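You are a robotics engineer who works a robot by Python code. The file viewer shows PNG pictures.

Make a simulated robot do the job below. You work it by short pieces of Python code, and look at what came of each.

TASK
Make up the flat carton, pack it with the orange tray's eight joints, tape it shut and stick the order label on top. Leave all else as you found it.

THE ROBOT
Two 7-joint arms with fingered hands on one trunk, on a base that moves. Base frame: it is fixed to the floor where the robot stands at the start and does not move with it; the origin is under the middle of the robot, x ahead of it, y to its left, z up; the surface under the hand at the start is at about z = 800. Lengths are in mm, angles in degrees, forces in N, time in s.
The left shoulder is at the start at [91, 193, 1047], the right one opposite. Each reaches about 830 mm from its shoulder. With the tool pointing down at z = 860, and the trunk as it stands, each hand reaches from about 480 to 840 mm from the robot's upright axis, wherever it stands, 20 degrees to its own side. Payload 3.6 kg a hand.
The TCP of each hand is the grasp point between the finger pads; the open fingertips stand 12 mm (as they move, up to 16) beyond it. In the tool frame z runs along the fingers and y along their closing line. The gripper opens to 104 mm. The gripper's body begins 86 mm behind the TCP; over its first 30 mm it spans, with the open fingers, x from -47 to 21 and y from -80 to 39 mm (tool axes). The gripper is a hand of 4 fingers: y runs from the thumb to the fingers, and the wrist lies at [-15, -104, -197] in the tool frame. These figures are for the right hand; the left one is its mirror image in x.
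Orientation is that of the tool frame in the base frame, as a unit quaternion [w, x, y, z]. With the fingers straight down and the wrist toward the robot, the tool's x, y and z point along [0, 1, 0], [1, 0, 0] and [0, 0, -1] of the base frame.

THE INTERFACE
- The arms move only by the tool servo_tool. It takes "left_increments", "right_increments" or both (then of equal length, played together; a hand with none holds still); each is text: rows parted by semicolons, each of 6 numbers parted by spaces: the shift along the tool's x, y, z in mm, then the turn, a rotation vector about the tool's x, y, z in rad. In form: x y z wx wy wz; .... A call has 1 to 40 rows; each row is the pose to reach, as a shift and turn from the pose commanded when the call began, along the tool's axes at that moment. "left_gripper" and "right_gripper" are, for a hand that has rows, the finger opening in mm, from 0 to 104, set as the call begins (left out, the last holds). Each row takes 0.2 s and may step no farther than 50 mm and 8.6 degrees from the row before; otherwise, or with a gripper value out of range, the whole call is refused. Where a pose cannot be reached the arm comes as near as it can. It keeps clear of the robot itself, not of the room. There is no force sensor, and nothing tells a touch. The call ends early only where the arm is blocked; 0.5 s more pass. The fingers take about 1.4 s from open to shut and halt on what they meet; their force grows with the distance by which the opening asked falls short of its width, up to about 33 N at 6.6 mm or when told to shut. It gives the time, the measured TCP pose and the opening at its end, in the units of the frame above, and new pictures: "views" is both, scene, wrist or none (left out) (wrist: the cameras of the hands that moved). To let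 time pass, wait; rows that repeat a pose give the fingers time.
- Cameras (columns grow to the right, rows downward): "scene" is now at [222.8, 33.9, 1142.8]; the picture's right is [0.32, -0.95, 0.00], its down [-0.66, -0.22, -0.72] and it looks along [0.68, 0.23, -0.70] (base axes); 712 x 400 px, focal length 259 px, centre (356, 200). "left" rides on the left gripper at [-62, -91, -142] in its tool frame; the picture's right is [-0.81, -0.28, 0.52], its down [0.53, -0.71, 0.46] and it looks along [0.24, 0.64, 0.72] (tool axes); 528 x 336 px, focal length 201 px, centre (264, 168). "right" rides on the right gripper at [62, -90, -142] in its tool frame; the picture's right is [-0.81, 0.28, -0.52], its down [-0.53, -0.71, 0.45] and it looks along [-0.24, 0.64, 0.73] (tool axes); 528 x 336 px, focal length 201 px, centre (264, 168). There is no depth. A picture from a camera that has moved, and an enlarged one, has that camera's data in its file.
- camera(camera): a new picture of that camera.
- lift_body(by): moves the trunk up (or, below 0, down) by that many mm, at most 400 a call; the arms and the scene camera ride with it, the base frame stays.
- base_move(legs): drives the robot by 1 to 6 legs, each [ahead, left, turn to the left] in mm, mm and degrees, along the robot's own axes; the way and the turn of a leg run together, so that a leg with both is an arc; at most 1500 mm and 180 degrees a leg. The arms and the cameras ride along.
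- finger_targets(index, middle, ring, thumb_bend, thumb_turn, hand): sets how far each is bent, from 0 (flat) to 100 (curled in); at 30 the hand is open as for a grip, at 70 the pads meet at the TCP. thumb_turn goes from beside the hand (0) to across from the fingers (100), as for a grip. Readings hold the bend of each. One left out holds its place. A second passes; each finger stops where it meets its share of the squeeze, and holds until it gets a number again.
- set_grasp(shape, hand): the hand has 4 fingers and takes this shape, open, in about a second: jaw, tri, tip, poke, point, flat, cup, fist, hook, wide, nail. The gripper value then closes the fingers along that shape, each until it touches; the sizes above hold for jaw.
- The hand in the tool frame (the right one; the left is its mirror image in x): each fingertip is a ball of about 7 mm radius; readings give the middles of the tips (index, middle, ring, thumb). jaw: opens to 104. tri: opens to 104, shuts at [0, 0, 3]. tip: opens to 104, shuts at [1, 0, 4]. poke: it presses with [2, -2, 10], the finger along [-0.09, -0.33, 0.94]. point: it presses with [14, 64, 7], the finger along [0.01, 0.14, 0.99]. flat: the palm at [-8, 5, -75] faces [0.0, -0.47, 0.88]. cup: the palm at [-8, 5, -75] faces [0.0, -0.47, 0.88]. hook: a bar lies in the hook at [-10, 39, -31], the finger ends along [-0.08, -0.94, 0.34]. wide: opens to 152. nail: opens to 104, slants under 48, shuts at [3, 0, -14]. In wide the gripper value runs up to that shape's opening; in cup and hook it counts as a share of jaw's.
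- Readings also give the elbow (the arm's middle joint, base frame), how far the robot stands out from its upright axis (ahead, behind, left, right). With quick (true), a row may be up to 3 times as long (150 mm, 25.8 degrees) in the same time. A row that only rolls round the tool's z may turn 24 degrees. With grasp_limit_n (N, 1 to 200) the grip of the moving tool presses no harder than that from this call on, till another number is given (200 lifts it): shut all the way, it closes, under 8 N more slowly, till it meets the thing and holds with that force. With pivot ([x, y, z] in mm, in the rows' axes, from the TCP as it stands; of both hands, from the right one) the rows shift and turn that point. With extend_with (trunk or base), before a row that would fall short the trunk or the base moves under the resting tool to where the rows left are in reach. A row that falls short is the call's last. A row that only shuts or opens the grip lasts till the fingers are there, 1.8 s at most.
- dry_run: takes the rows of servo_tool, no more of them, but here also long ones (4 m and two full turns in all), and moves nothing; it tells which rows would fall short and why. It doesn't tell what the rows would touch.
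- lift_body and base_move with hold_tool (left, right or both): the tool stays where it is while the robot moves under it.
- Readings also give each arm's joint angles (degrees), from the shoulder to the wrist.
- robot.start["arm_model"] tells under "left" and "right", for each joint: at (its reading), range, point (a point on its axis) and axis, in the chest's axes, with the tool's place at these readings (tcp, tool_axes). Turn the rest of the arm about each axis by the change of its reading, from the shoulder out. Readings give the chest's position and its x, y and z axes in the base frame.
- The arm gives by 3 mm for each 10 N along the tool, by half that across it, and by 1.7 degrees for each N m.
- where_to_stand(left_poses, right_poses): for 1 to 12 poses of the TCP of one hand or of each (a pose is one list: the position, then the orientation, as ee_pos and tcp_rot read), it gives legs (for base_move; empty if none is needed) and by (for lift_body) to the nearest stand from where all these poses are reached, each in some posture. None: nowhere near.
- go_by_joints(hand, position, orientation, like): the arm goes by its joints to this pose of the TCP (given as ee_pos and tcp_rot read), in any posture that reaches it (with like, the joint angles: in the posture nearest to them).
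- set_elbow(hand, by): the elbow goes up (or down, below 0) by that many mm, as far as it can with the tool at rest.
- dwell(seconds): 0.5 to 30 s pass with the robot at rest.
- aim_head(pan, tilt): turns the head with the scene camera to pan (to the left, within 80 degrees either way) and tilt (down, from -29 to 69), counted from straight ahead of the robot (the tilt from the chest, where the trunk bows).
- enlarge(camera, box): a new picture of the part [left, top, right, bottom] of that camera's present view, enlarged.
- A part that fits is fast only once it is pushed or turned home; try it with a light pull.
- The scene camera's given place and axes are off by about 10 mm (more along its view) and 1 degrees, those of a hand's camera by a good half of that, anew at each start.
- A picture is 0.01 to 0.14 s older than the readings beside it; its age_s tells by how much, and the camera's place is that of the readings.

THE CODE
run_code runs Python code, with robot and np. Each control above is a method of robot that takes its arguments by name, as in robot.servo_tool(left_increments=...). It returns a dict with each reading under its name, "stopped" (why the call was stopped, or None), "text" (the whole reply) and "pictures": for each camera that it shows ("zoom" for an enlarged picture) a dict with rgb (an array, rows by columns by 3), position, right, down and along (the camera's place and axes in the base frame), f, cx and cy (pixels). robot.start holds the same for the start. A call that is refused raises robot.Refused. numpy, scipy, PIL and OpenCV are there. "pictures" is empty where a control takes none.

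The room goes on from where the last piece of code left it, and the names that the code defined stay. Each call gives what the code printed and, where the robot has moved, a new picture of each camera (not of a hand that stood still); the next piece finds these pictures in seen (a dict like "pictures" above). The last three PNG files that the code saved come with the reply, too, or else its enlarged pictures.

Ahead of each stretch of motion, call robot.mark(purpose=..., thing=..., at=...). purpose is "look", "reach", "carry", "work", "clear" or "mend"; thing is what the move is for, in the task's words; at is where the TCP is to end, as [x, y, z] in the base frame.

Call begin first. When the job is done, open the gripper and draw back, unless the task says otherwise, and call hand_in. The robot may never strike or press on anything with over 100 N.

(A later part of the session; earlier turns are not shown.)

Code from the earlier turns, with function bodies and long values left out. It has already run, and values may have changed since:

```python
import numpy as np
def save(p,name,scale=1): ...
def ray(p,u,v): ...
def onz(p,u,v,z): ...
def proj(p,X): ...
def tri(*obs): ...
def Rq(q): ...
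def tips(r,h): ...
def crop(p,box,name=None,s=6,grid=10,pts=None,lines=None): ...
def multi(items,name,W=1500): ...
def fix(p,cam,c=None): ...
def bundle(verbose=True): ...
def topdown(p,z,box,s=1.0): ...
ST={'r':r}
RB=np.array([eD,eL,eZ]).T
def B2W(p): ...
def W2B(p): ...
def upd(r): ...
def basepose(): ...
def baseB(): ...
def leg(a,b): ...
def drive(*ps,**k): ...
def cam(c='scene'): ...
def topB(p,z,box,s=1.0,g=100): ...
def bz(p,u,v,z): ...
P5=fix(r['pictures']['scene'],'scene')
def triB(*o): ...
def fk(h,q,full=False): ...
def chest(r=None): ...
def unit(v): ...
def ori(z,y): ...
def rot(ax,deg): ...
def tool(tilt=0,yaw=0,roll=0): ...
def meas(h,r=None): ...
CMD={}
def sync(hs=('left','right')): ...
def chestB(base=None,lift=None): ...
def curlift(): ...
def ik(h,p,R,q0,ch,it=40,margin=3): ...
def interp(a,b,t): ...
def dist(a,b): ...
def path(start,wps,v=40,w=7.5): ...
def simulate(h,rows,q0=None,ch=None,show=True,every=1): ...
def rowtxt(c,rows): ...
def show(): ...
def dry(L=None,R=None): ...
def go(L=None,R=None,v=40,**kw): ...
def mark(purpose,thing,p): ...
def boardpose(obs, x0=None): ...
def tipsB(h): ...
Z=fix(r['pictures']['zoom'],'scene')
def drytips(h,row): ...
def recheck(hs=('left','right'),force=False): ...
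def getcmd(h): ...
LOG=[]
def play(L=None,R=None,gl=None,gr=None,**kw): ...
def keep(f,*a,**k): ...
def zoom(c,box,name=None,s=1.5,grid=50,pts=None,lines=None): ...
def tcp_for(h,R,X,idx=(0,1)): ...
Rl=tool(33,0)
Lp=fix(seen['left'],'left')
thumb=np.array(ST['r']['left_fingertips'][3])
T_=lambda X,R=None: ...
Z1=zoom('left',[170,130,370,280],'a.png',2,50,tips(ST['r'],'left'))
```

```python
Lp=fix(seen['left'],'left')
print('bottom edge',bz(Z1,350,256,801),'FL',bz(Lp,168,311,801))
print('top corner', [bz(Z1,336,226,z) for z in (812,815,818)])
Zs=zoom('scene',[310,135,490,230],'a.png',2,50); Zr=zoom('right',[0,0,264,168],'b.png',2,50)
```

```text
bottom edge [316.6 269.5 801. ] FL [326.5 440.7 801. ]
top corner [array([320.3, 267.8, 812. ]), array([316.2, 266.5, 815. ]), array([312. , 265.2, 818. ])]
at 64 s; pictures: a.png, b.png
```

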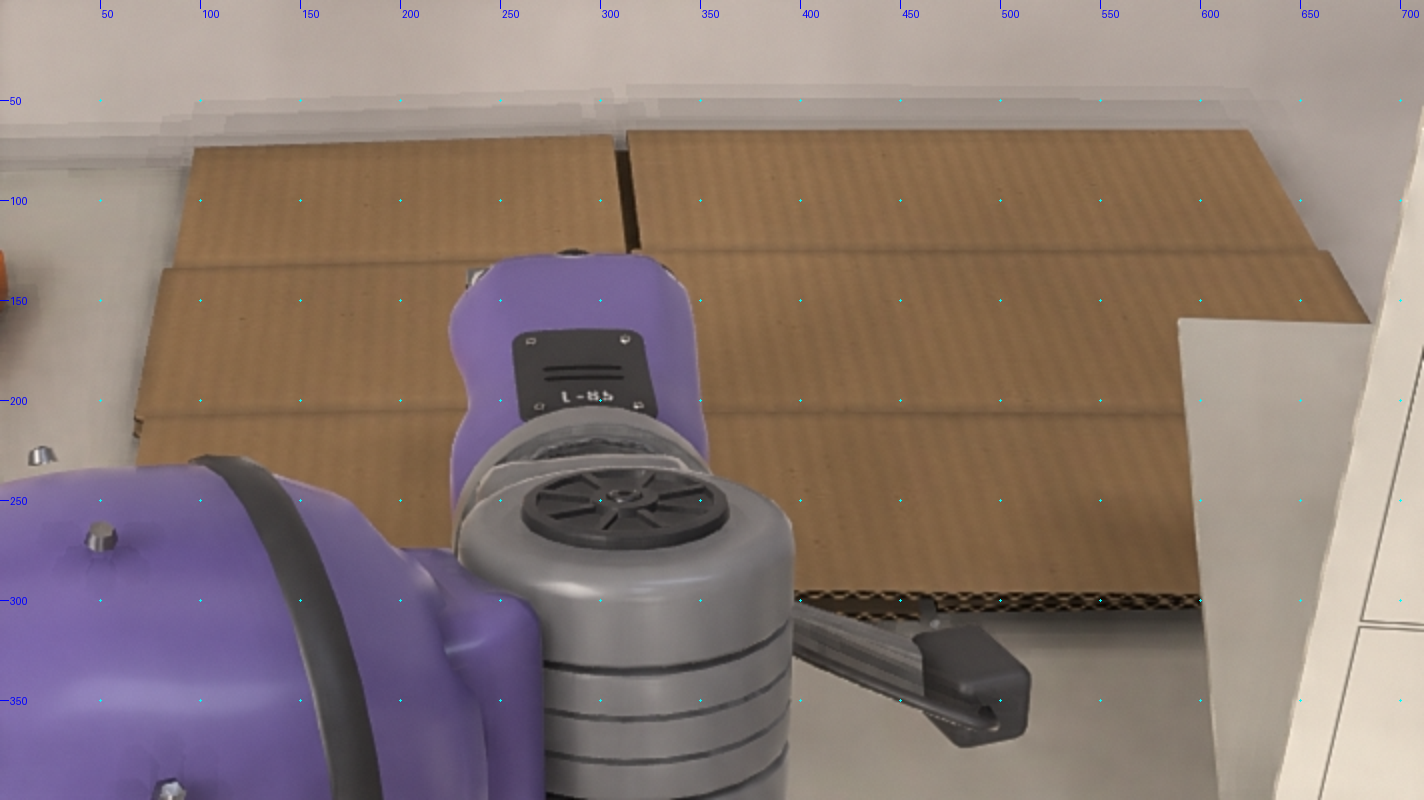

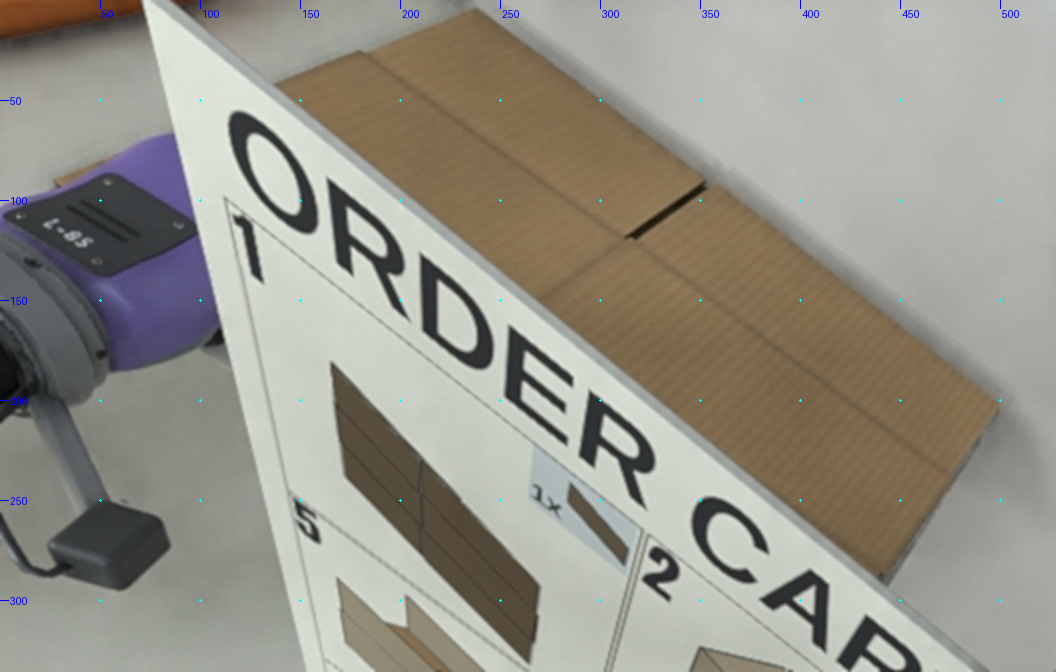

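```python
print('BL',triB((Zs,97,74),(Zr,238,4)))
print('Bslot',triB((Zs,307,67),(Zr,352,90)))
print('BR',triB((Zs,624,65),(Zr,499,203)))
print('crease B',triB((Zs,317,125),(Zr,315,119)))
print('bench back edge',bz(Zs,40,85,801),bz(Zs,40,66,801))
print('skirting',bz(P5,168,200,0),bz(P5,75,400,0))
```

```text
BL (array([597.6, 429.4, 808.7]), [0.5, 0.5])
Bslot (array([586.7, 256. , 818. ]), [0.4, 0.4])
BR (array([579.8,  -0.2, 818.9]), [0.0, 0.0])
crease B (array([503.9, 256.5, 815.8]), [0.1, 0.1])
bench back edge [595.6 477.9 801. ] [627.5 481.1 801. ]
skirting [  650.6 -2090.1     0. ] [ 587.6 -451.3    0. ]
at 64 s; pictures: none, as the robot has not moved
```

```python
mark("mend","flat carton's upper flap",T_([330,288,810])[0])
go(L=[T_([306,288,821])+(10,),T_([304,286,810])+(6,),T_([316,286,809.5])+(6,)])
dd=316
while dd<350:
    o=meas('left')[0]-CMD['left'][0]; print(dd,o,tipsB('left')[3],ST['r']['left_fingertips'][3])
    if o[0]<-1.8 or abs(ST['r']['left_fingertips'][3][1]-thumb[1])+abs(ST['r']['left_fingertips'][3][2]-thumb[2])>2: break
    dd+=5; go(L=[T_([dd,286,809.5])+(5,)])
Z1=zoom('left',[170,130,370,280],'a.png',2,50,tips(ST['r'],'left'))
```

```text
NOTE ["left joints allow a turn about the tool's z of: [80.0, -70.0]"]
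316 [ 0.4  0.9 -1.4] [316.4 286.9 808.2] [0.3, -28.0, 3.7]
NOTE ["left joints allow a turn about the tool's z of: [80.0, -70.0]"]
321 [ 1.3 -0.3  0. ] [322.2 285.7 809.6] [0.3, -28.0, 3.7]
NOTE ["left joints allow a turn about the tool's z of: [80.0, -70.0]"]
326 [0.3 2.1 1.5] [325.  286.4 811.8] [-1.4, -28.7, 2.5]
NOTE ["left joints allow a turn about the tool's z of: [80.0, -60.0]"]
331 [-0.1  0.   0.3] [331.1 285.3 810.3] [-0.4, -27.6, 3.5]
NOTE ["left joints allow a turn about the tool's z of: [80.0, -60.0]"]
336 [-2.3 -0.5  1.2] [332.9 285.  810.6] [-0.2, -28.8, 3.5]
at 68 s; pictures: scene, left, a.png
```

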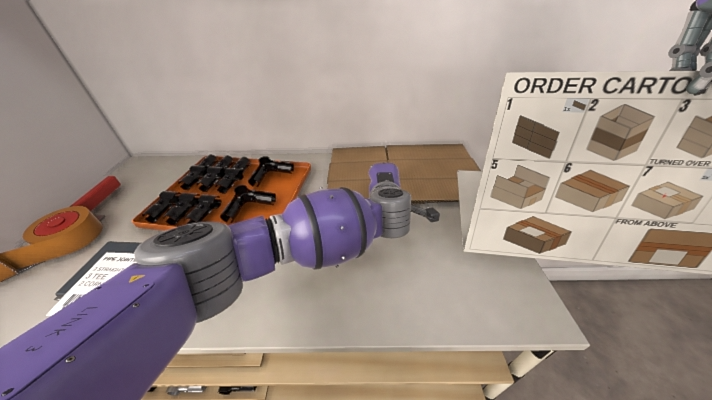

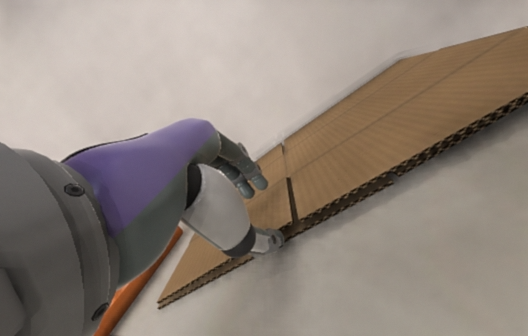

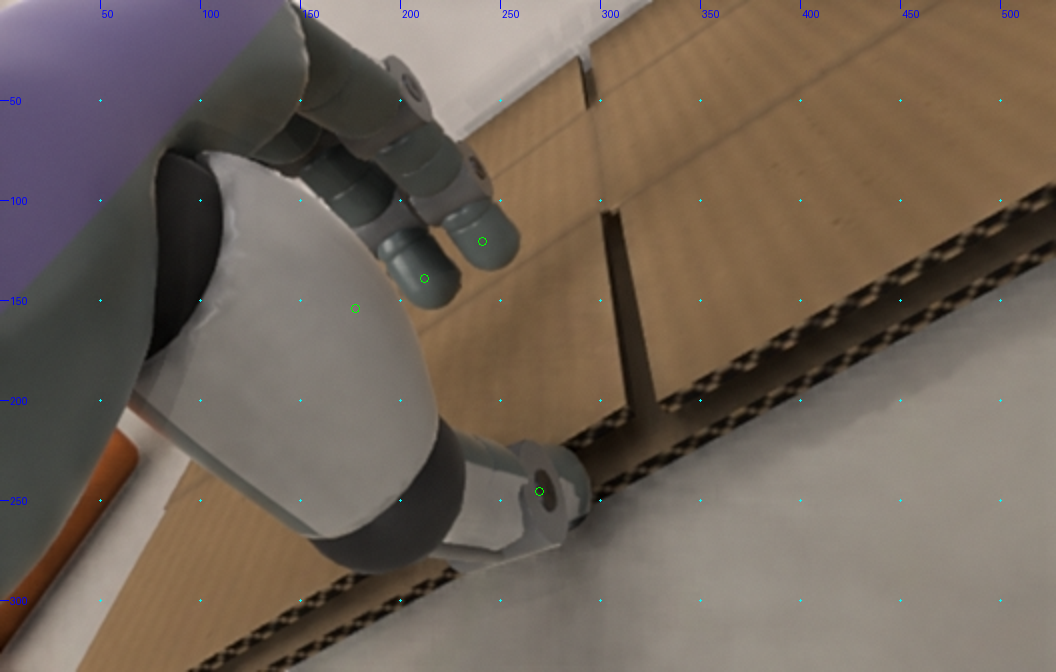

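```python
_play0=play
def play(L=None,R=None,gl=None,gr=None,**kw):
    n=max(len(L or []),len(R or []))
    rows={h:list(x)+[x[-1]]*(n-len(x)) for h,x in (('left',L),('right',R)) if x}
    for s in range(0,n,40):
        k=dict(kw)
        for h in rows: k[h+'_increments']=rowtxt(CMD[h],rows[h][s:s+40])
        if s==0:
            if gl is not None: k['left_gripper']=gl
            if gr is not None: k['right_gripper']=gr
        r=upd(robot.servo_tool(**k)); LOG.append(r['text'])
        extra=[ln for ln in r['text'].split('\n') if ln.split(':')[0] not in robot.start and 'joints allow' not in ln and not ln.startswith('stopped')]
        if extra: print('NOTE',extra)
        for h in rows: CMD[h]=rows[h][s:s+40][-1]
        recheck(tuple(rows),force=bool(r['stopped']))
        if r['stopped']: return False
    return True
go(L=[T_([337,286,816])+(4,),T_([339.5,286,826])+(4,)]); show(); print(tipsB('left'))
Z1=zoom('left',[170,130,370,280],'a.png',2,50,tips(ST['r'],'left'))
```

```text
left [356.7 284.3 843.6] off [-4.3 -1.4 -0.8] 0.3 deg w 41.0 q [100.   7. -87.  73.  -1. -66.  88.] elb [ 27. 549. 996.]
right [ 169.4  -50.8 1137.1] off [-0.7 -0.5  1.5] 0.2 deg w 0.0 q [ 138.   66.  -65.   84.  -97.  102. -164.] elb [-123. -116. 1162.]
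base [-347.8  348.2   -0.1] lift 67.0 t 69.9
[[382.1 278.7 854.5]
 [381.9 294.7 854.8]
 [380.3 311.7 858.4]
 [331.2 285.4 823.7]]
at 70 s; pictures: scene, left, a.png
```

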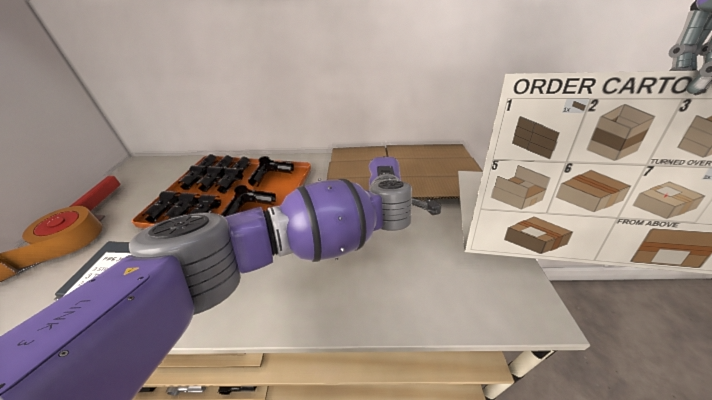

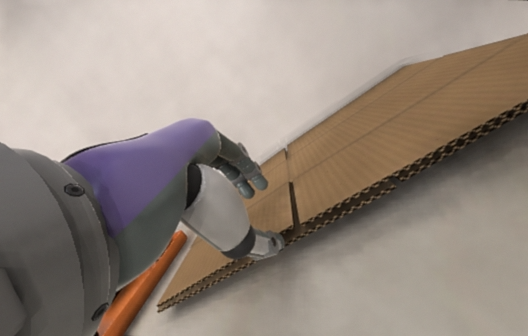

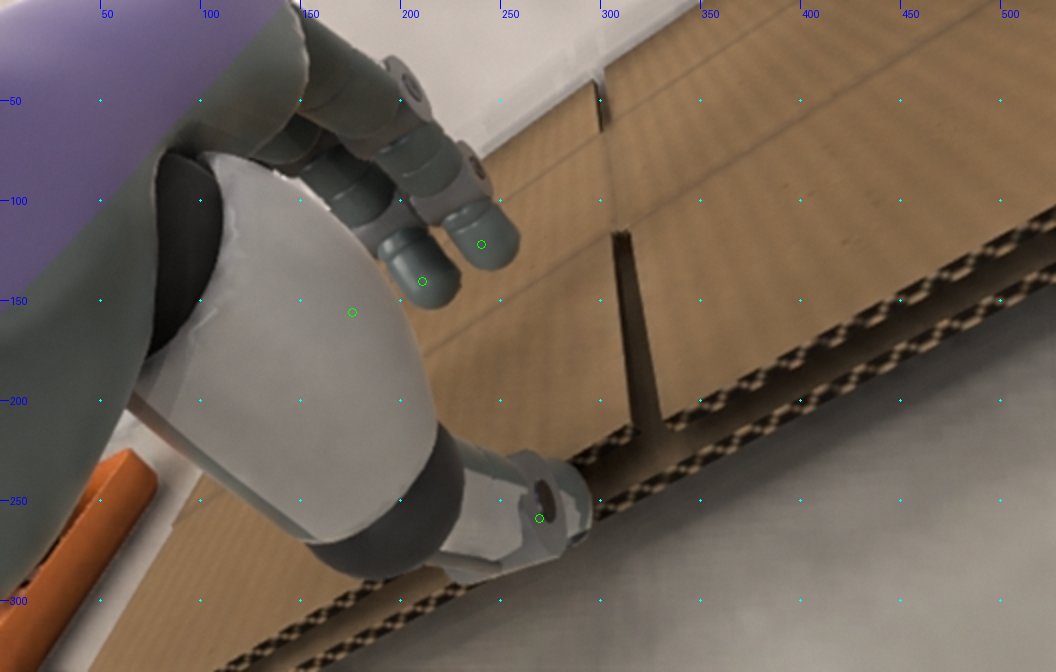

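```python
Sp=fix(seen['scene'],'scene');Lp=fix(seen['left'],'left'); Rr=cam('right')
print([bz(Sp,458,171,z) for z in (860,880,900,920)])
Q=np.array([629.5,286,808.])
def arc(phi,tilt,rad): 
    return T_(Q+rad*np.array([-np.cos(np.radians(phi)),0,np.sin(np.radians(phi))]),tool(tilt,0))
ll=[arc(4.5,34,293)]+[arc(4.5+i*1.0,34+i*3.0,294) for i in range(1,9)]
dry(L=ll+[arc(24,72,294)])
```

```text
[array([393.6,  97. , 860. ]), array([364.7, 110.5, 880. ]), array([335.8, 124. , 900. ]), array([306.9, 137.5, 920. ])]
every row is in reach
left fingertips at the last pose, as now bent (base frame): [[759.0, -438.0, 980.0], [765.0, -422.0, 980.0], [767.0, -406.0, 982.0], [744.0, -425.0, 924.0]]
at 70 s; pictures: scene
```

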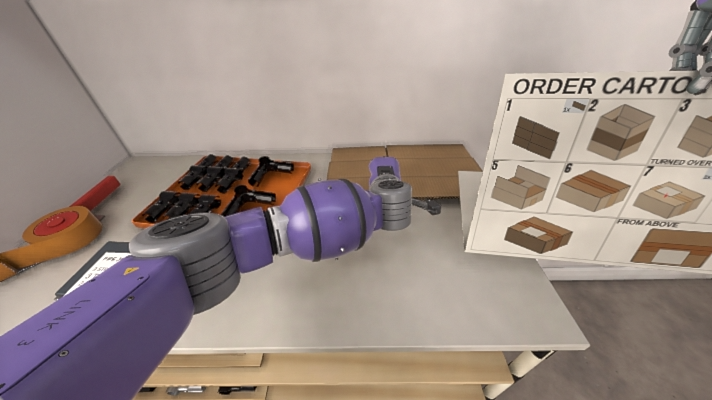

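```python
rr=path(CMD['right'],[([140,-50,1150],None,4.5)])
mark("work","flat carton",ll[-1][0])
play(L=ll,R=rr); show(); print(tipsB('left'))
Z1=zoom('left',[170,130,370,280],'a.png',2,50,tips(ST['r'],'left'))
```

```text
left [346.5 286.3 898.5] off [-7.7  0.6  1.2] 0.9 deg w 38.3 q [ 98.   9. -93.  80. -30. -74. 102.] elb [ 21. 563. 981.]
right [ 140.   -51.2 1150.7] off [ 0.  -1.2  0.7] 0.3 deg w 0.0 q [ 139.   68.  -64.   88.  -95.  105. -162.] elb [-136. -124. 1163.]
base [-347.8  348.2   -0.1] lift 67.0 t 73.0
[[365.1 280.6 918.9]
 [364.9 296.6 919.2]
 [362.  313.5 921.8]
 [334.2 285.8 873.5]]
at 73 s; pictures: scene, right, left, a.png
```

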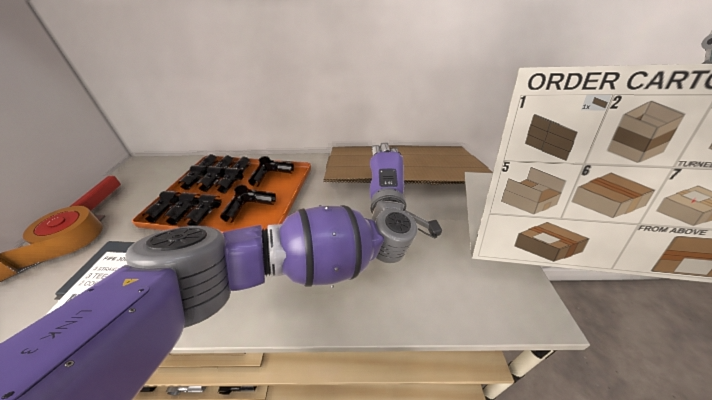

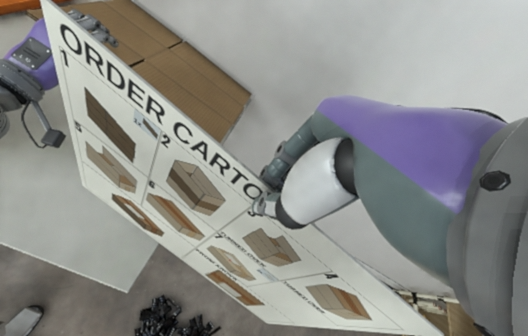

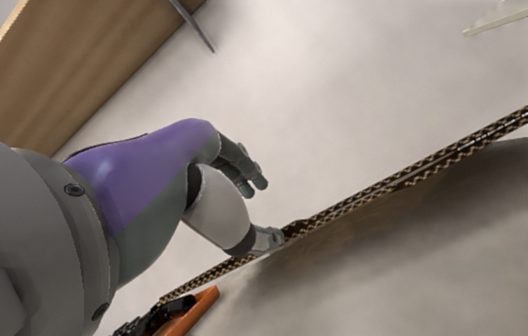

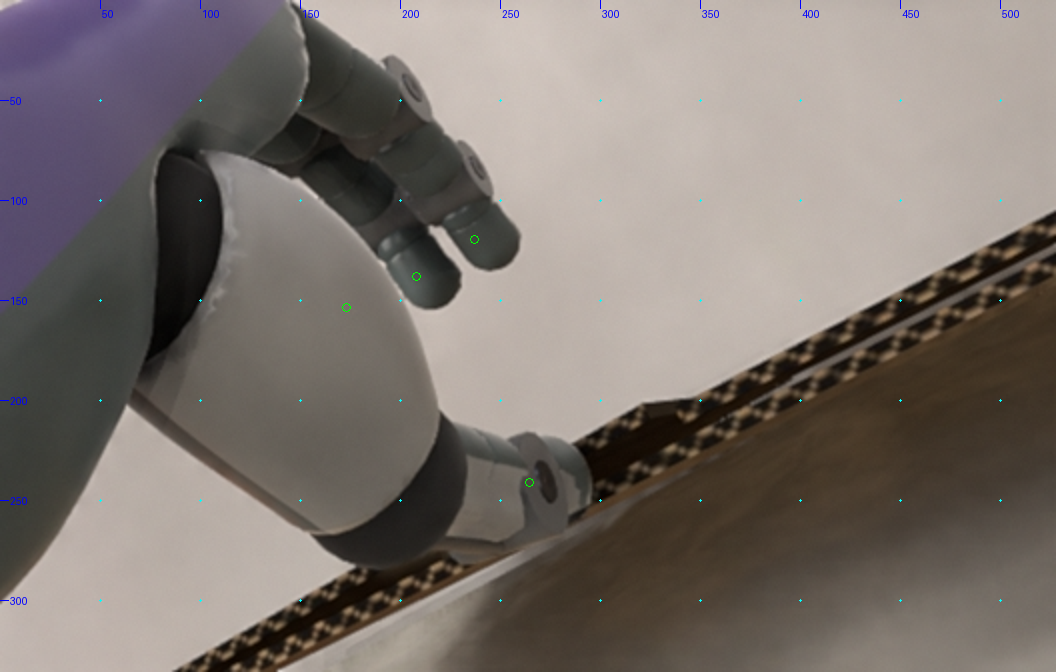

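```python
ll=[arc(13,60,297.5)]+[arc(13+i*1.2,60+i*2.6,299.5) for i in range(1,9)]
play(L=ll); show(); print(tipsB('left'), np.linalg.norm((tipsB('left')[3]-Q)[[0,2]]))
Z1=zoom('left',[220,190,320,270],'a.png',2,50,tips(ST['r'],'left'))
```

```text
left [350.3 285.  953.4] off [-3.6 -0.7  2.1] 0.5 deg w 38.4 q [ 98.   6. -98.  71. -53. -80. 115.] elb [ 18. 549. 976.]
right [ 140.4  -51.2 1150.4] off [ 0.4 -1.2  0.4] 0.3 deg w 0.0 q [ 139.   69.  -64.   88.  -95.  105. -162.] elb [-136. -124. 1163.]
base [-347.8  348.2   -0.1] lift 67.0 t 75.3
[[359.3 279.3 979.5]
 [359.  295.3 979.7]
 [355.3 312.2 980.9]
 [349.4 284.6 927.8]] 304.64942939057477
at 75 s; pictures: scene, left, a.png
```

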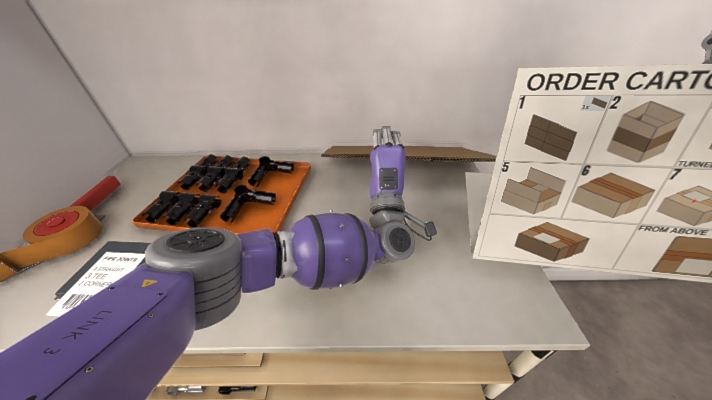

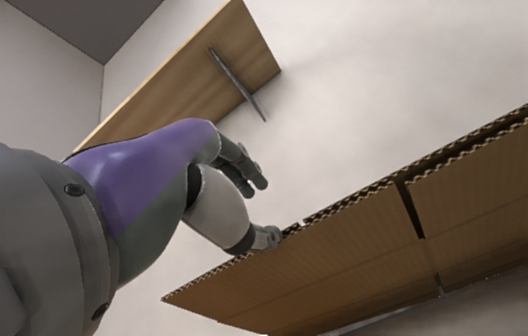

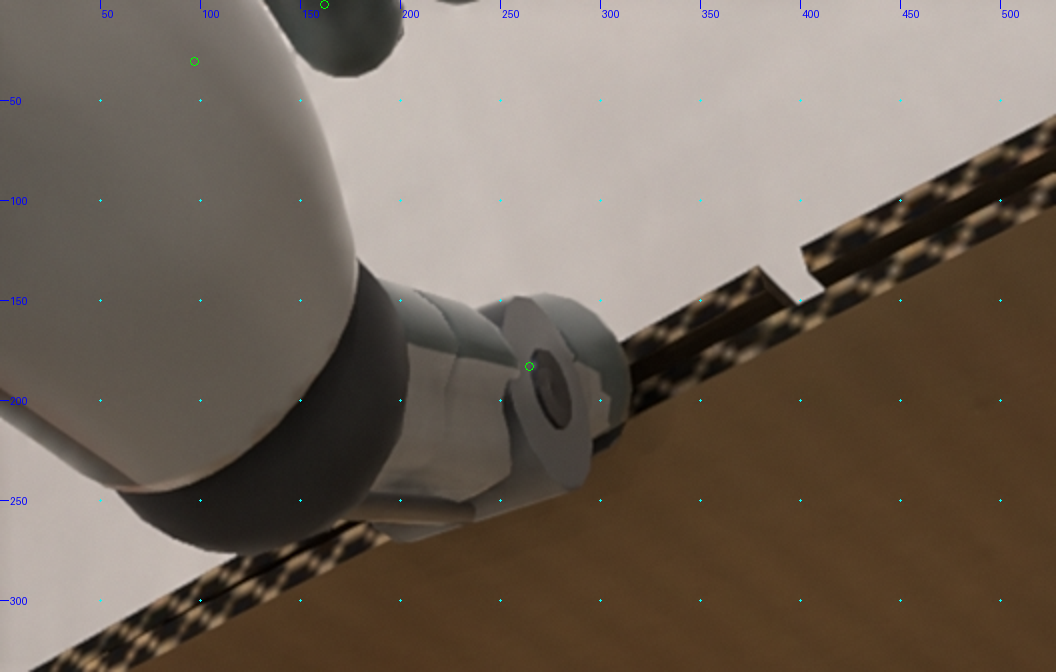

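```python
phi=23.
cu=np.array([np.cos(np.radians(phi)),0,-np.sin(np.radians(phi))]); cw=np.array([np.sin(np.radians(phi)),0,np.cos(np.radians(phi))])
ft=np.array(ST['r']['left_fingertips']); print(ft)
X0=CMD['left'][0]+CMD['left'][1]@thumb; print(X0)
def rolled(rho,yaw,pitch):
    R=rot([0,0,1],yaw)@rot([0,1,0],pitch)@rot([1,0,0],-rho)@tool(90,0)
    return X0-R@thumb,R
keys=[(0,0,9),(30,5,15),(60,10,20),(90,10,22),(120,0,22),(150,0,18),(180,0,15)]
ll=path(CMD['left'],[rolled(*k) for k in keys[1:]])
o=simulate('left',ll,show=False)
for (p,R),(q,e,ea,pts) in list(zip(ll,o))[::2]:
    rel=(ft[:3]-thumb)@R.T
    print('u',(rel@cu).round(0),'w',(rel@cw).round(0),'q',q.round(0),'e',round(e),'elb',pts[3].round(0),'wr',pts[5].round(0),'cam',(p+R@[-62,-91,-142]).round(0))
dry(L=ll)
Sp=fix(seen['scene'],'scene');Rr=cam('right')
x=boardpose([(Sp,'TL',518,68),(Sp,'BL',473,258.5),(Rr,'BL',81,184),(Rr,'BR',238,319)],[140,-50,1160,-14,15,-4])
```

```text
[[ -5.6  27.3   4.6]
 [ 10.4  27.3   4.2]
 [ 27.3  27.9   0.3]
 [ -0.5 -25.4   3.4]]
[353.  286.  923.1]
u [-11. -12. -16.] w [54. 53. 50.] q [ 96.   4. -96.  67. -52. -83. 119.] e 0 elb [ 13. 532. 971.] wr [141. 288. 882.] cam [201. 214. 893.]
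u [-10. -10. -14.] w [53. 48. 42.] q [ 94.  -0. -90.  64. -50. -87. 123.] e 0 elb [  7. 510. 963.] wr [141. 264. 890.] cam [206. 198. 914.]
u [ -8.  -8. -12.] w [50. 41. 32.] q [ 92.  -4. -85.  61. -47. -91. 129.] e 0 elb [  2. 489. 959.] wr [143. 242. 904.] cam [214. 188. 938.]
u [ -8.  -9. -13.] w [43. 32. 20.] q [ 91.  -9. -79.  55. -45. -95. 135.] e 0 elb [ -5. 461. 960.] wr [148. 218. 916.] cam [224. 180. 959.]
u [ -8.  -9. -13.] w [35. 21.  7.] q [ 91. -15. -73.  48. -43. -98. 142.] e 0 elb [-10. 435. 966.] wr [156. 200. 934.] cam [235. 178. 982.]
u [ -8.  -9. -13.] w [25. 10. -6.] q [  92.  -19.  -67.   43.  -40. -100.  150.] e 0 elb [-14. 414. 976.] wr [164. 187. 951.] cam [ 244.  182. 1003.]
u [ -8.  -9. -13.] w [ 14.  -2. -19.] q [  98.  -20.  -75.   39.  -20. -103.  164.] e 0 elb [  -5.  407. 1002.] wr [170. 180. 967.] cam [ 249.  191. 1020.]
u [ -8.  -8. -12.] w [  2. -14. -31.] q [  96.  -20.  -66.   41.  -23. -104.  169.] e 3 elb [ -7. 408. 997.] wr [174. 183. 986.] cam [ 254.  205. 1035.]
u [-3. -3. -7.] w [-10. -26. -42.] q [  89.  -20.  -49.   50.  -33. -101.  169.] e 4 elb [-17. 413. 972.] wr [ 174.  198. 1007.] cam [ 252.  231. 1050.]
u [ 1.  1. -3.] w [-23. -36. -51.] q [ 83. -20. -37.  60. -36. -97. 169.] e 6 elb [-30. 417. 948.] wr [ 173.  224. 1024.] cam [ 250.  263. 1057.]
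u [ 3.  3. -1.] w [-33. -44. -58.] q [ 79. -20. -30.  68. -34. -95. 169.] e 17 elb [-40. 419. 932.] wr [ 171.  250. 1036.] cam [ 248.  281. 1057.]
u [4. 4. 1.] w [-41. -50. -61.] q [ 75. -20. -24.  74. -31. -93. 169.] e 27 elb [-49. 422. 919.] wr [ 171.  280. 1043.] cam [ 244.  299. 1053.]
u [6. 6. 3.] w [-48. -54. -62.] q [ 73. -20. -19.  79. -26. -90. 169.] e 37 elb [-57. 424. 909.] wr [ 173.  312. 1045.] cam [ 239.  317. 1046.]
u [7. 7. 4.] w [-52. -56. -60.] q [ 71. -20. -13.  83. -18. -87. 169.] e 46 elb [-63. 427. 902.] wr [ 176.  344. 1042.] cam [ 234.  334. 1036.]
u [9. 8. 4.] w [-55. -55. -56.] q [ 69. -20.  -7.  85. -10. -83. 169.] e 54 elb [-70. 430. 894.] wr [ 180.  376. 1030.] cam [ 229.  348. 1022.]
left hand would fall short: row 21, 22, 23, 24, 25, 26, 27, 28, 29 (row 21: joint 2, 7 at its end (1 is at the shoulder); short by 5.0 mm and 8.0 degrees; another posture of the arm reaches the last pose; with extend_with the robot looks for a place from which the rows are in reach)
left fingertips at the last pose, as now bent (base frame): [[727.0, -413.0, 870.0], [721.0, -429.0, 870.0], [712.0, -442.0, 870.0], [737.0, -423.0, 921.0]]
top [ 225.9 -108.3 1094.1] yaw,lean,roll [-12.3  32.2   7.6] res 8.6
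{'TL': [271.0, 97.0, 1122.0], 'TR': [181.0, -314.0, 1066.0], 'BL': [122.0, 164.0, 871.0], 'BR': [32.0, -246.0, 814.0]}
at 75 s; pictures: scene
```

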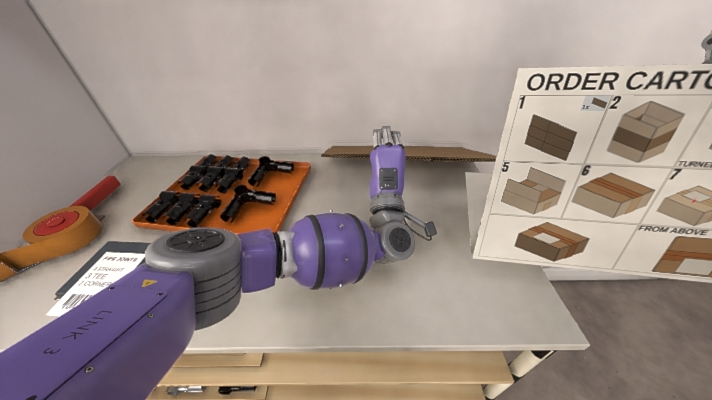

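```python
print(ST['r']['left_bend'])
mark("work","flat carton",CMD['left'][0])
r=upd(robot.finger_targets(index=25,middle=20,ring=65,hand='left'))
ft=np.array(r['left_fingertips']); print(ft,r['left_bend']); recheck(('left',)); show()
def cR(rho,yaw,pitch=phi):
    return rot([0,1,0],pitch)@rot([0,0,1],yaw)@rot([1,0,0],-rho)@tool(90,0)
def about(X,tip,R): return np.array(X,float)-R@tip,R
def report(ll,every=2):
    o=simulate('left',ll,show=False)
    for i,((p,R),(q,e,ea,pts)) in enumerate(zip(ll,o)):
        if i%every==0 or i==len(ll)-1:
            rel=p+ft@R.T-X0
            print(i,'u',(rel@cu).round(0),'w',(rel@cw).round(0),'q',q.round(0),'e',round(e),'wr',pts[5].round(0),'cam',(p+R@[-62,-91,-142]).round(0))
def swing(X,tip,keys,step=7.):
    out=[]
    for a,b in zip(keys[:-1],keys[1:]):
        n=int(np.ceil(dist((0,cR(*a)),(0,cR(*b)))[1]/step))
        out+=[about(X,tip,cR(*(np.array(a)+(np.array(b)-np.array(a))*(i+1)/n))) for i in range(n)]
    return out
ll=swing(X0+cu*0.5,thumb,[(0,0,9),(45,0,20),(74,-2,23),(76,-14,23),(76,-28,23)])
report(ll); dry(L=ll)
```

```text
[55.0, 55.0, 54.0, 54.0, 100.0]
[[ -7.6  63.6  -0.3]
 [ 11.   76.2   0.2]
 [ 26.7  13.9  -0.3]
 [ -0.4 -26.8   2.7]] [28.0, 20.0, 65.0, 50.0, 100.0]
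left [350.3 285.  953.4] off [-4.5 -1.1  2.4] 0.5 deg w 76.2 q [ 98.   6. -98.  71. -53. -80. 115.] elb [ 18. 549. 976.]
right [ 140.4  -51.2 1150.4] off [ 0.4 -1.2  0.4] 0.3 deg w 0.0 q [ 139.   69.  -64.   88.  -95.  105. -162.] elb [-136. -124. 1163.]
base [-347.8  348.2   -0.1] lift 67.0 t 76.6
0 u [-23. -25. -12.  -1.] w [89. 99. 37.  1.] q [ 96.   5. -96.  68. -52. -82. 119.] e 0 wr [142. 292. 883.] cam [200. 217. 895.]
2 u [-18. -18.  -8.  -1.] w [87. 93. 30.  1.] q [ 94.   2. -90.  67. -48. -85. 124.] e 0 wr [140. 275. 896.] cam [203. 206. 920.]
4 u [-12. -12.  -6.  -1.] w [81. 82. 21.  1.] q [ 92.  -0. -84.  66. -45. -88. 129.] e 0 wr [140. 258. 912.] cam [208. 200. 946.]
6 u [-7. -6. -4. -1.] w [70. 66. 11.  1.] q [ 91.  -3. -78.  65. -41. -91. 134.] e 0 wr [143. 242. 931.] cam [216. 197. 972.]
8 u [-4. -3. -3. -1.] w [57. 48.  1.  1.] q [ 90.  -6. -73.  64. -39. -93. 139.] e 0 wr [146. 233. 945.] cam [223. 201. 992.]
10 u [-2. -0. -2. -0.] w [41. 29. -9.  1.] q [ 89.  -8. -67.  62. -36. -95. 145.] e 0 wr [150. 226. 961.] cam [ 230.  208. 1011.]
12 u [ 9. 11.  3. -0.] w [ 31.  17. -15.   1.] q [ 87.  -5. -64.  69. -33. -92. 147.] e 0 wr [148. 245. 973.] cam [ 228.  230. 1024.]
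14 u [25. 30. 12. -0.] w [ 30.  15. -15.   1.] q [ 85.   2. -62.  78. -28. -83. 147.] e 0 wr [145. 283. 976.] cam [ 222.  260. 1028.]
16 u [38. 46. 19.  0.] w [ 30.  15. -15.   1.] q [ 83.   7. -61.  83. -22. -73. 146.] e 0 wr [147. 318. 975.] cam [ 220.  287. 1029.]
every row is in reach
left fingertips at the last pose, as now bent (base frame): [[808.0, -365.0, 935.0], [814.0, -353.0, 919.0], [763.0, -387.0, 901.0], [738.0, -423.0, 924.0]]
at 77 s; pictures: scene, left
```

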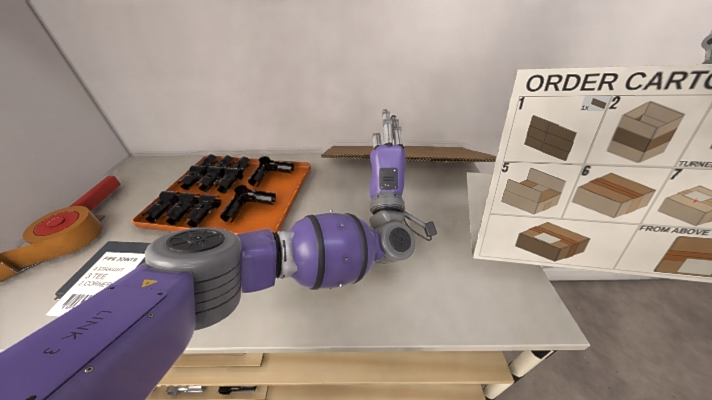

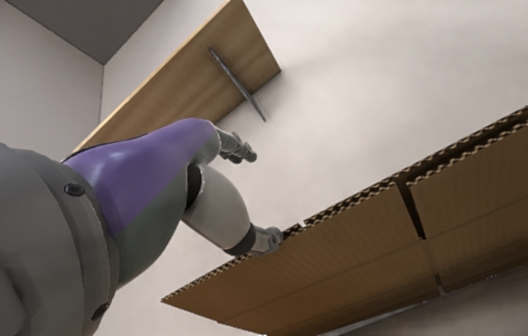

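```python
ll=swing(X0+cu*0.5,thumb,[(0,0,9),(45,0,20),(74,-1,23),(76,-14,23),(76,-28,23)],6)
rr=path(CMD['right'],[([140,-75,1150],tool(-8,-4),5)])
play(L=ll,R=rr); show(); print(tipsB('left'))
Z1=zoom('left',[150,110,370,300],'a.png',2,50,tips(ST['r'],'left'))
Zs=zoom('scene',[300,100,500,215],'b.png',2,50,tips(ST['r'],'left'))
```

```text
left [364.  311.7 926.3] off [-0.9  0.1  0.6] 0.4 deg w 81.5 q [ 89.  10. -69.  83. -18. -76. 153.] elb [  5. 568. 947.]
right [ 139.7  -74.3 1149.8] off [-0.3  0.7 -0.2] 0.2 deg w 0.0 q [ 139.   70.  -64.   86.  -97.  106. -162.] elb [-144. -128. 1163.]
base [-347.8  348.2   -0.1] lift 67.0 t 81.7
[[398.9 365.8 936. ]
 [400.  379.5 919.5]
 [364.3 328.4 901. ]
 [351.1 283.5 924.6]]
at 82 s; pictures: scene, right, left, a.png, b.png
```

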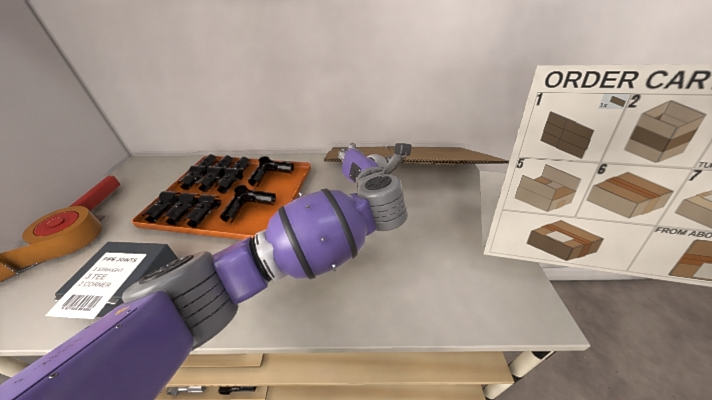

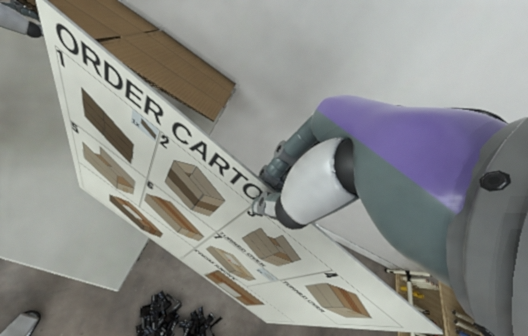

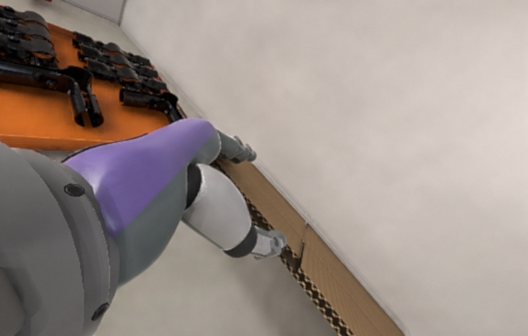

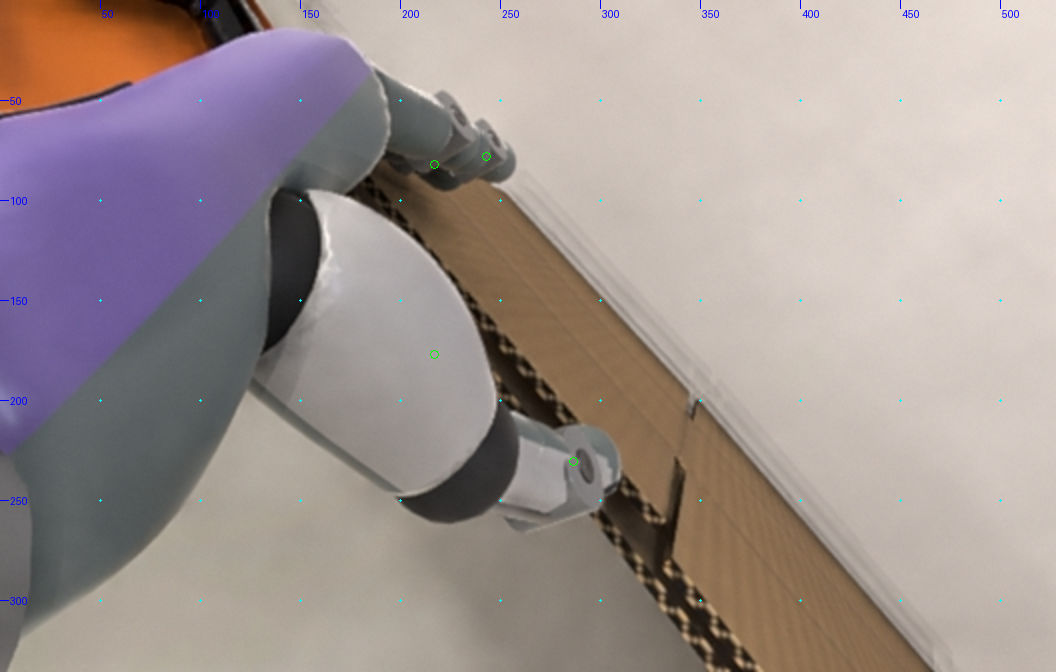

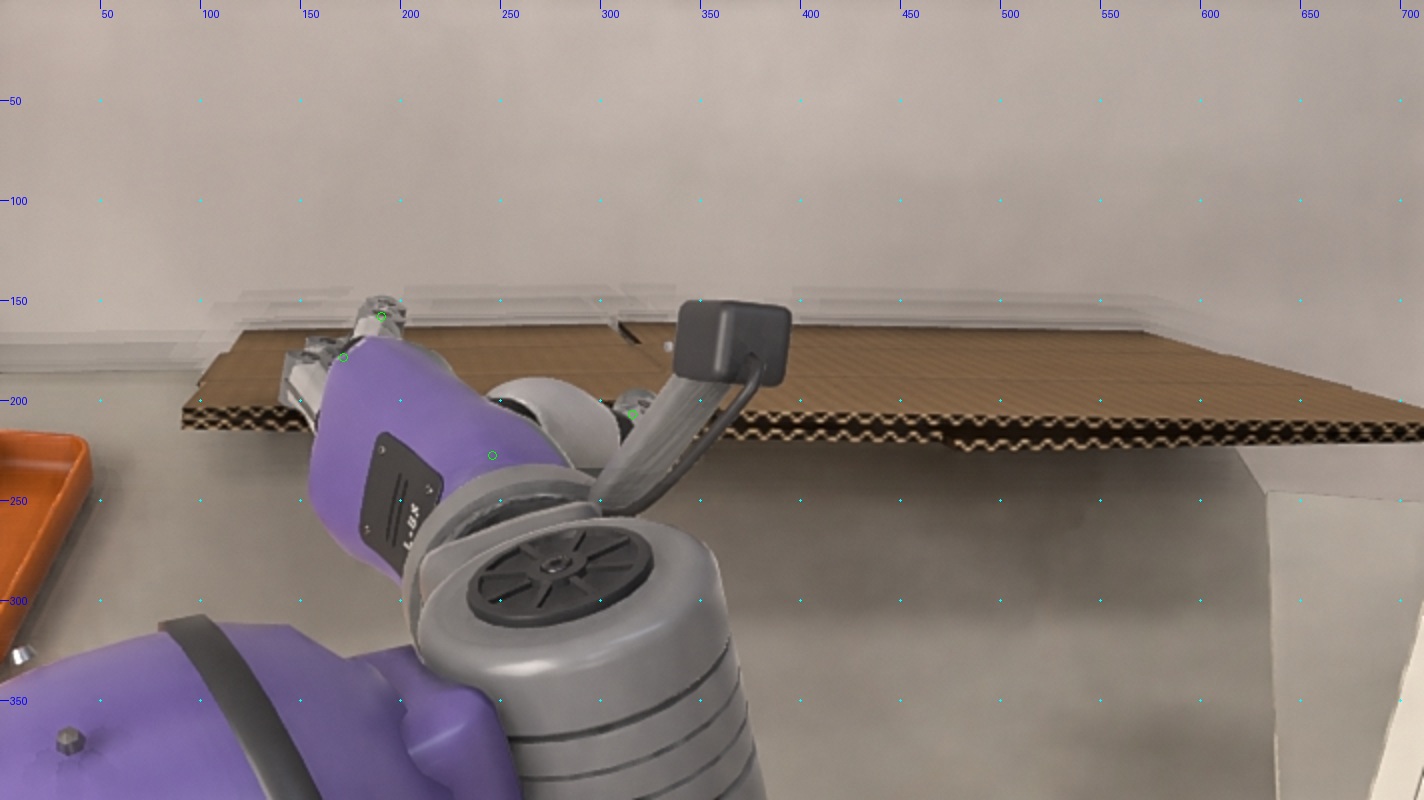

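```python
def plane(p,a,b):
    o,d1=ray(p,*a); _,d2=ray(p,*b); n=unit(np.cross(d1,d2)); return RB.T@n,W2B(o)
def line2(pl1,pl2,ls):
    out=[]
    for l in ls:
        A=np.array([pl1[0],pl2[0],[0,1,0]]); out.append(np.linalg.solve(A,[pl1[0]@pl1[1],pl2[0]@pl2[1],l]))
    return np.array(out)
eb=line2(plane(Zs,(91,212.5),(460,218.5)),plane(Z1,(249,191),(351,333)),[285,328]); print('bottom edge',eb)
et=line2(plane(Zs,(91,205),(150,205)),plane(Z1,(243,160),(329,257)),[285,328]); print('top edge',et)
tb=tipsB('left')
print('ring rel',(tb[2]-eb[1])@cu,(tb[2]-eb[1])@cw,'thumb rel',(tb[3]-eb[0])@cu,(tb[3]-eb[0])@cw)
```

```text
bottom edge [[363.3 285.  910. ]
 [374.6 328.  904.7]]
top edge [[395.3 285.  899. ]
 [382.9 328.  907.6]]
ring rel -8.041924175513977 -7.379207128100271 thumb rel -16.99470247012626 8.642266751503099
at 82 s; pictures: none, as the robot has not moved
```

```python
ft=np.array(ST['r']['left_fingertips']); print(ft)
ring=ft[2].copy(); XR=CMD['left'][0]+CMD['left'][1]@ring
ll=swing(XR+cu*2,ring,[(76,-28,23),(76,-41,23),(50,-43,23),(50,-22,23)],6.5)
ll+=path(ll[-1],[about(XR+cu*5,ring,cR(52,2,23))],w=6.5)
X0=XR-cu*14+cw*7   # lower edge
report(ll,1); dry(L=ll)
```

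```text
[[ -7.1  64.7   0. ]
 [ 11.   76.2   0.2]
 [ 27.2  13.3   1.1]
 [ -0.9 -30.9   3.1]]
0 u [ 39.  48.  16. -10.] w [39. 24. -7. 10.] q [ 88.  14. -68.  86. -14. -69. 153.] e 0 wr [149. 344. 974.] cam [ 218.  308. 1029.]
1 u [ 42.  53.  16. -15.] w [39. 24. -7. 10.] q [ 88.  18. -68.  88. -11. -61. 152.] e 0 wr [152. 370. 973.] cam [ 217.  330. 1030.]
2 u [ 40.  51.  16. -16.] w [42. 29. -7.  5.] q [ 88.  19. -69.  89. -15. -58. 152.] e 0 wr [149. 373. 963.] cam [ 210.  327. 1021.]
3 u [ 37.  49.  16. -17.] w [45. 34. -7.  0.] q [ 88.  20. -71.  88. -19. -56. 152.] e 0 wr [147. 377. 952.] cam [ 203.  325. 1011.]
4 u [ 34.  47.  16. -18.] w [48. 38. -7. -4.] q [ 87.  21. -72.  88. -24. -54. 152.] e 0 wr [146. 381. 942.] cam [ 196.  325. 1000.]
5 u [ 31.  44.  16. -18.] w [51. 42. -7. -9.] q [ 87.  21. -74.  88. -29. -51. 153.] e 0 wr [146. 386. 931.] cam [190. 325. 990.]
6 u [ 27.  41.  16. -18.] w [ 52.  46.  -7. -14.] q [ 87.  22. -75.  87. -34. -49. 153.] e 0 wr [146. 392. 921.] cam [185. 326. 978.]
7 u [ 26.  38.  16. -14.] w [ 52.  46.  -7. -14.] q [ 87.  19. -75.  86. -33. -56. 150.] e 0 wr [141. 372. 923.] cam [186. 307. 978.]
8 u [ 24.  36.  16. -10.] w [ 52.  46.  -7. -14.] q [ 87.  16. -76.  85. -33. -62. 147.] e 0 wr [139. 352. 925.] cam [189. 289. 977.]
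9 u [23. 32. 16. -6.] w [ 52.  46.  -7. -14.] q [ 87.  13. -76.  83. -34. -68. 145.] e 0 wr [137. 332. 925.] cam [193. 272. 975.]
10 u [21. 29. 16. -2.] w [ 52.  46.  -7. -14.] q [ 88.   9. -76.  79. -34. -73. 143.] e 0 wr [138. 312. 925.] cam [198. 255. 973.]
11 u [21. 26. 17.  4.] w [ 52.  46.  -7. -13.] q [ 88.   5. -76.  74. -36. -78. 141.] e 0 wr [142. 289. 924.] cam [207. 236. 970.]
12 u [20. 23. 18. 11.] w [ 52.  45.  -7. -13.] q [ 89.   0. -76.  68. -37. -83. 140.] e 0 wr [148. 266. 922.] cam [218. 219. 967.]
13 u [18. 20. 18. 17.] w [ 52.  45.  -7. -13.] q [ 90.  -5. -75.  60. -38. -86. 140.] e 0 wr [156. 243. 920.] cam [231. 202. 963.]
14 u [17. 17. 19. 23.] w [ 52.  44.  -7. -12.] q [ 91. -11. -75.  49. -39. -89. 141.] e 0 wr [166. 221. 917.] cam [245. 186. 958.]
every row is in reach
left fingertips at the last pose, as now bent (base frame): [[794.0, -378.0, 954.0], [798.0, -359.0, 947.0], [767.0, -390.0, 899.0], [751.0, -439.0, 893.0]]
at 82 s; pictures: scene
```

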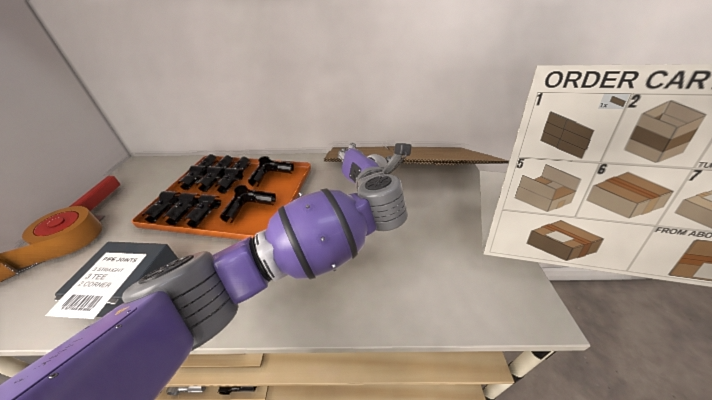

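```python
play(L=ll); show(); print(tipsB('left'))
Z1=zoom('left',[150,110,370,300],'a.png',2,50,tips(ST['r'],'left'))
```

```text
left [374.8 300.9 910.5] off [ 0.  -0.2 -0.2] 0.3 deg w 81.7 q [ 94. -11. -81.  49. -33. -90. 144.] elb [  3. 454. 972.]
right [ 139.8  -74.2 1149.6] off [-0.2  0.8 -0.4] 0.2 deg w 0.0 q [ 139.   70.  -64.   86.  -97.  106. -162.] elb [-143. -126. 1163.]
base [-347.8  348.1   -0.1] lift 67.0 t 85.2
[[391.  347.6 952.8]
 [387.7 367.8 946.3]
 [368.5 329.  895.6]
 [371.4 276.  892.2]]
at 85 s; pictures: scene, left, a.png
```

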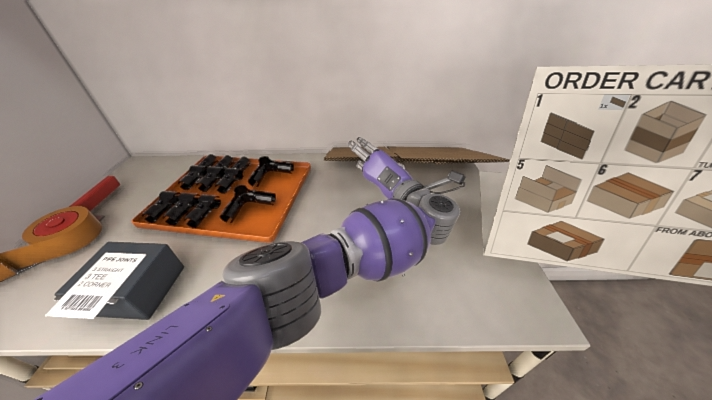

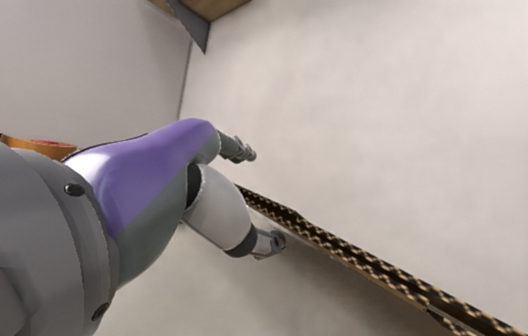

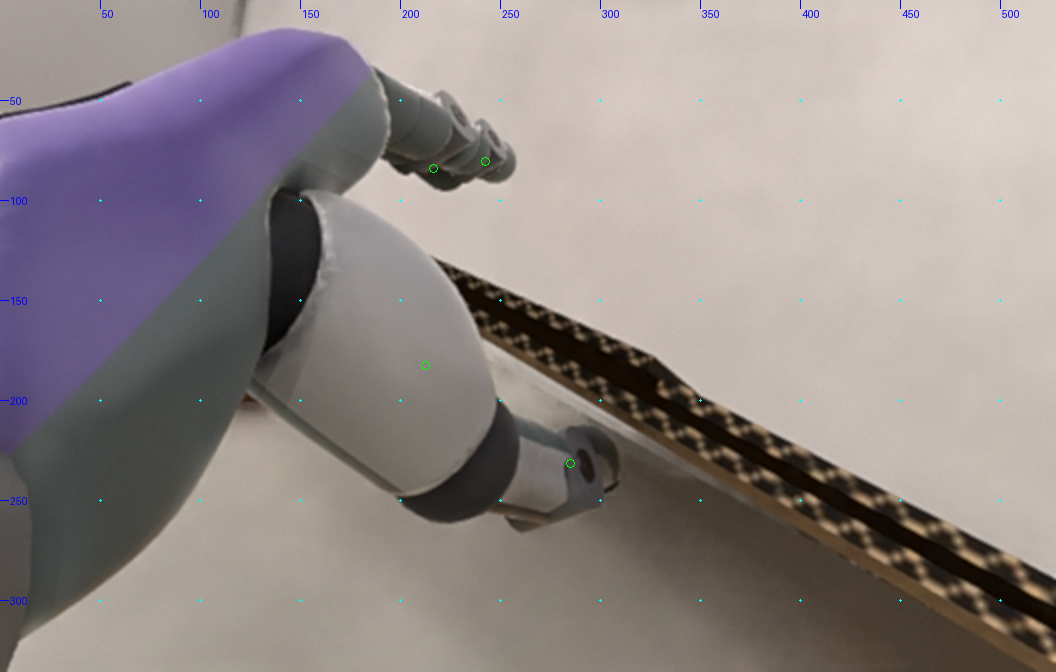

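```python
mark("reach","flat carton",CMD['left'][0])
r=upd(robot.finger_targets(index=72,middle=60,thumb_bend=66,hand='left'))
r=upd(robot.dwell(seconds=0.6))
print(r['left_bend'],r['left_fingertips']); recheck(('left',)); show(); print(tipsB('left'))
Z1=zoom('left',[150,110,370,300],'a.png',2,50,tips(ST['r'],'left'))
```

```text
[70.0, 52.0, 70.0, 65.0, 100.0] [[-4.8, 9.0, 4.6], [11.6, 29.9, 4.6], [29.5, 8.3, 0.3], [2.6, -17.1, 4.0]]
left [375.  301.  910.9] off [ 1.   0.3 -0. ] 0.4 deg w 11.9 q [ 94. -11. -81.  49. -33. -90. 144.] elb [  3. 451. 971.]
right [ 139.8  -74.1 1149.8] off [-0.2  0.9 -0.2] 0.2 deg w 0.0 q [ 139.   70.  -64.   86.  -97.  106. -162.] elb [-143. -126. 1163.]
base [-347.8  348.2   -0.1] lift 67.0 t 87.0
[[382.7 305.3 917.8]
 [381.9 331.9 918.1]
 [367.5 325.7 894.4]
 [374.2 289.3 897.6]]
at 87 s; pictures: scene, left, a.png
```

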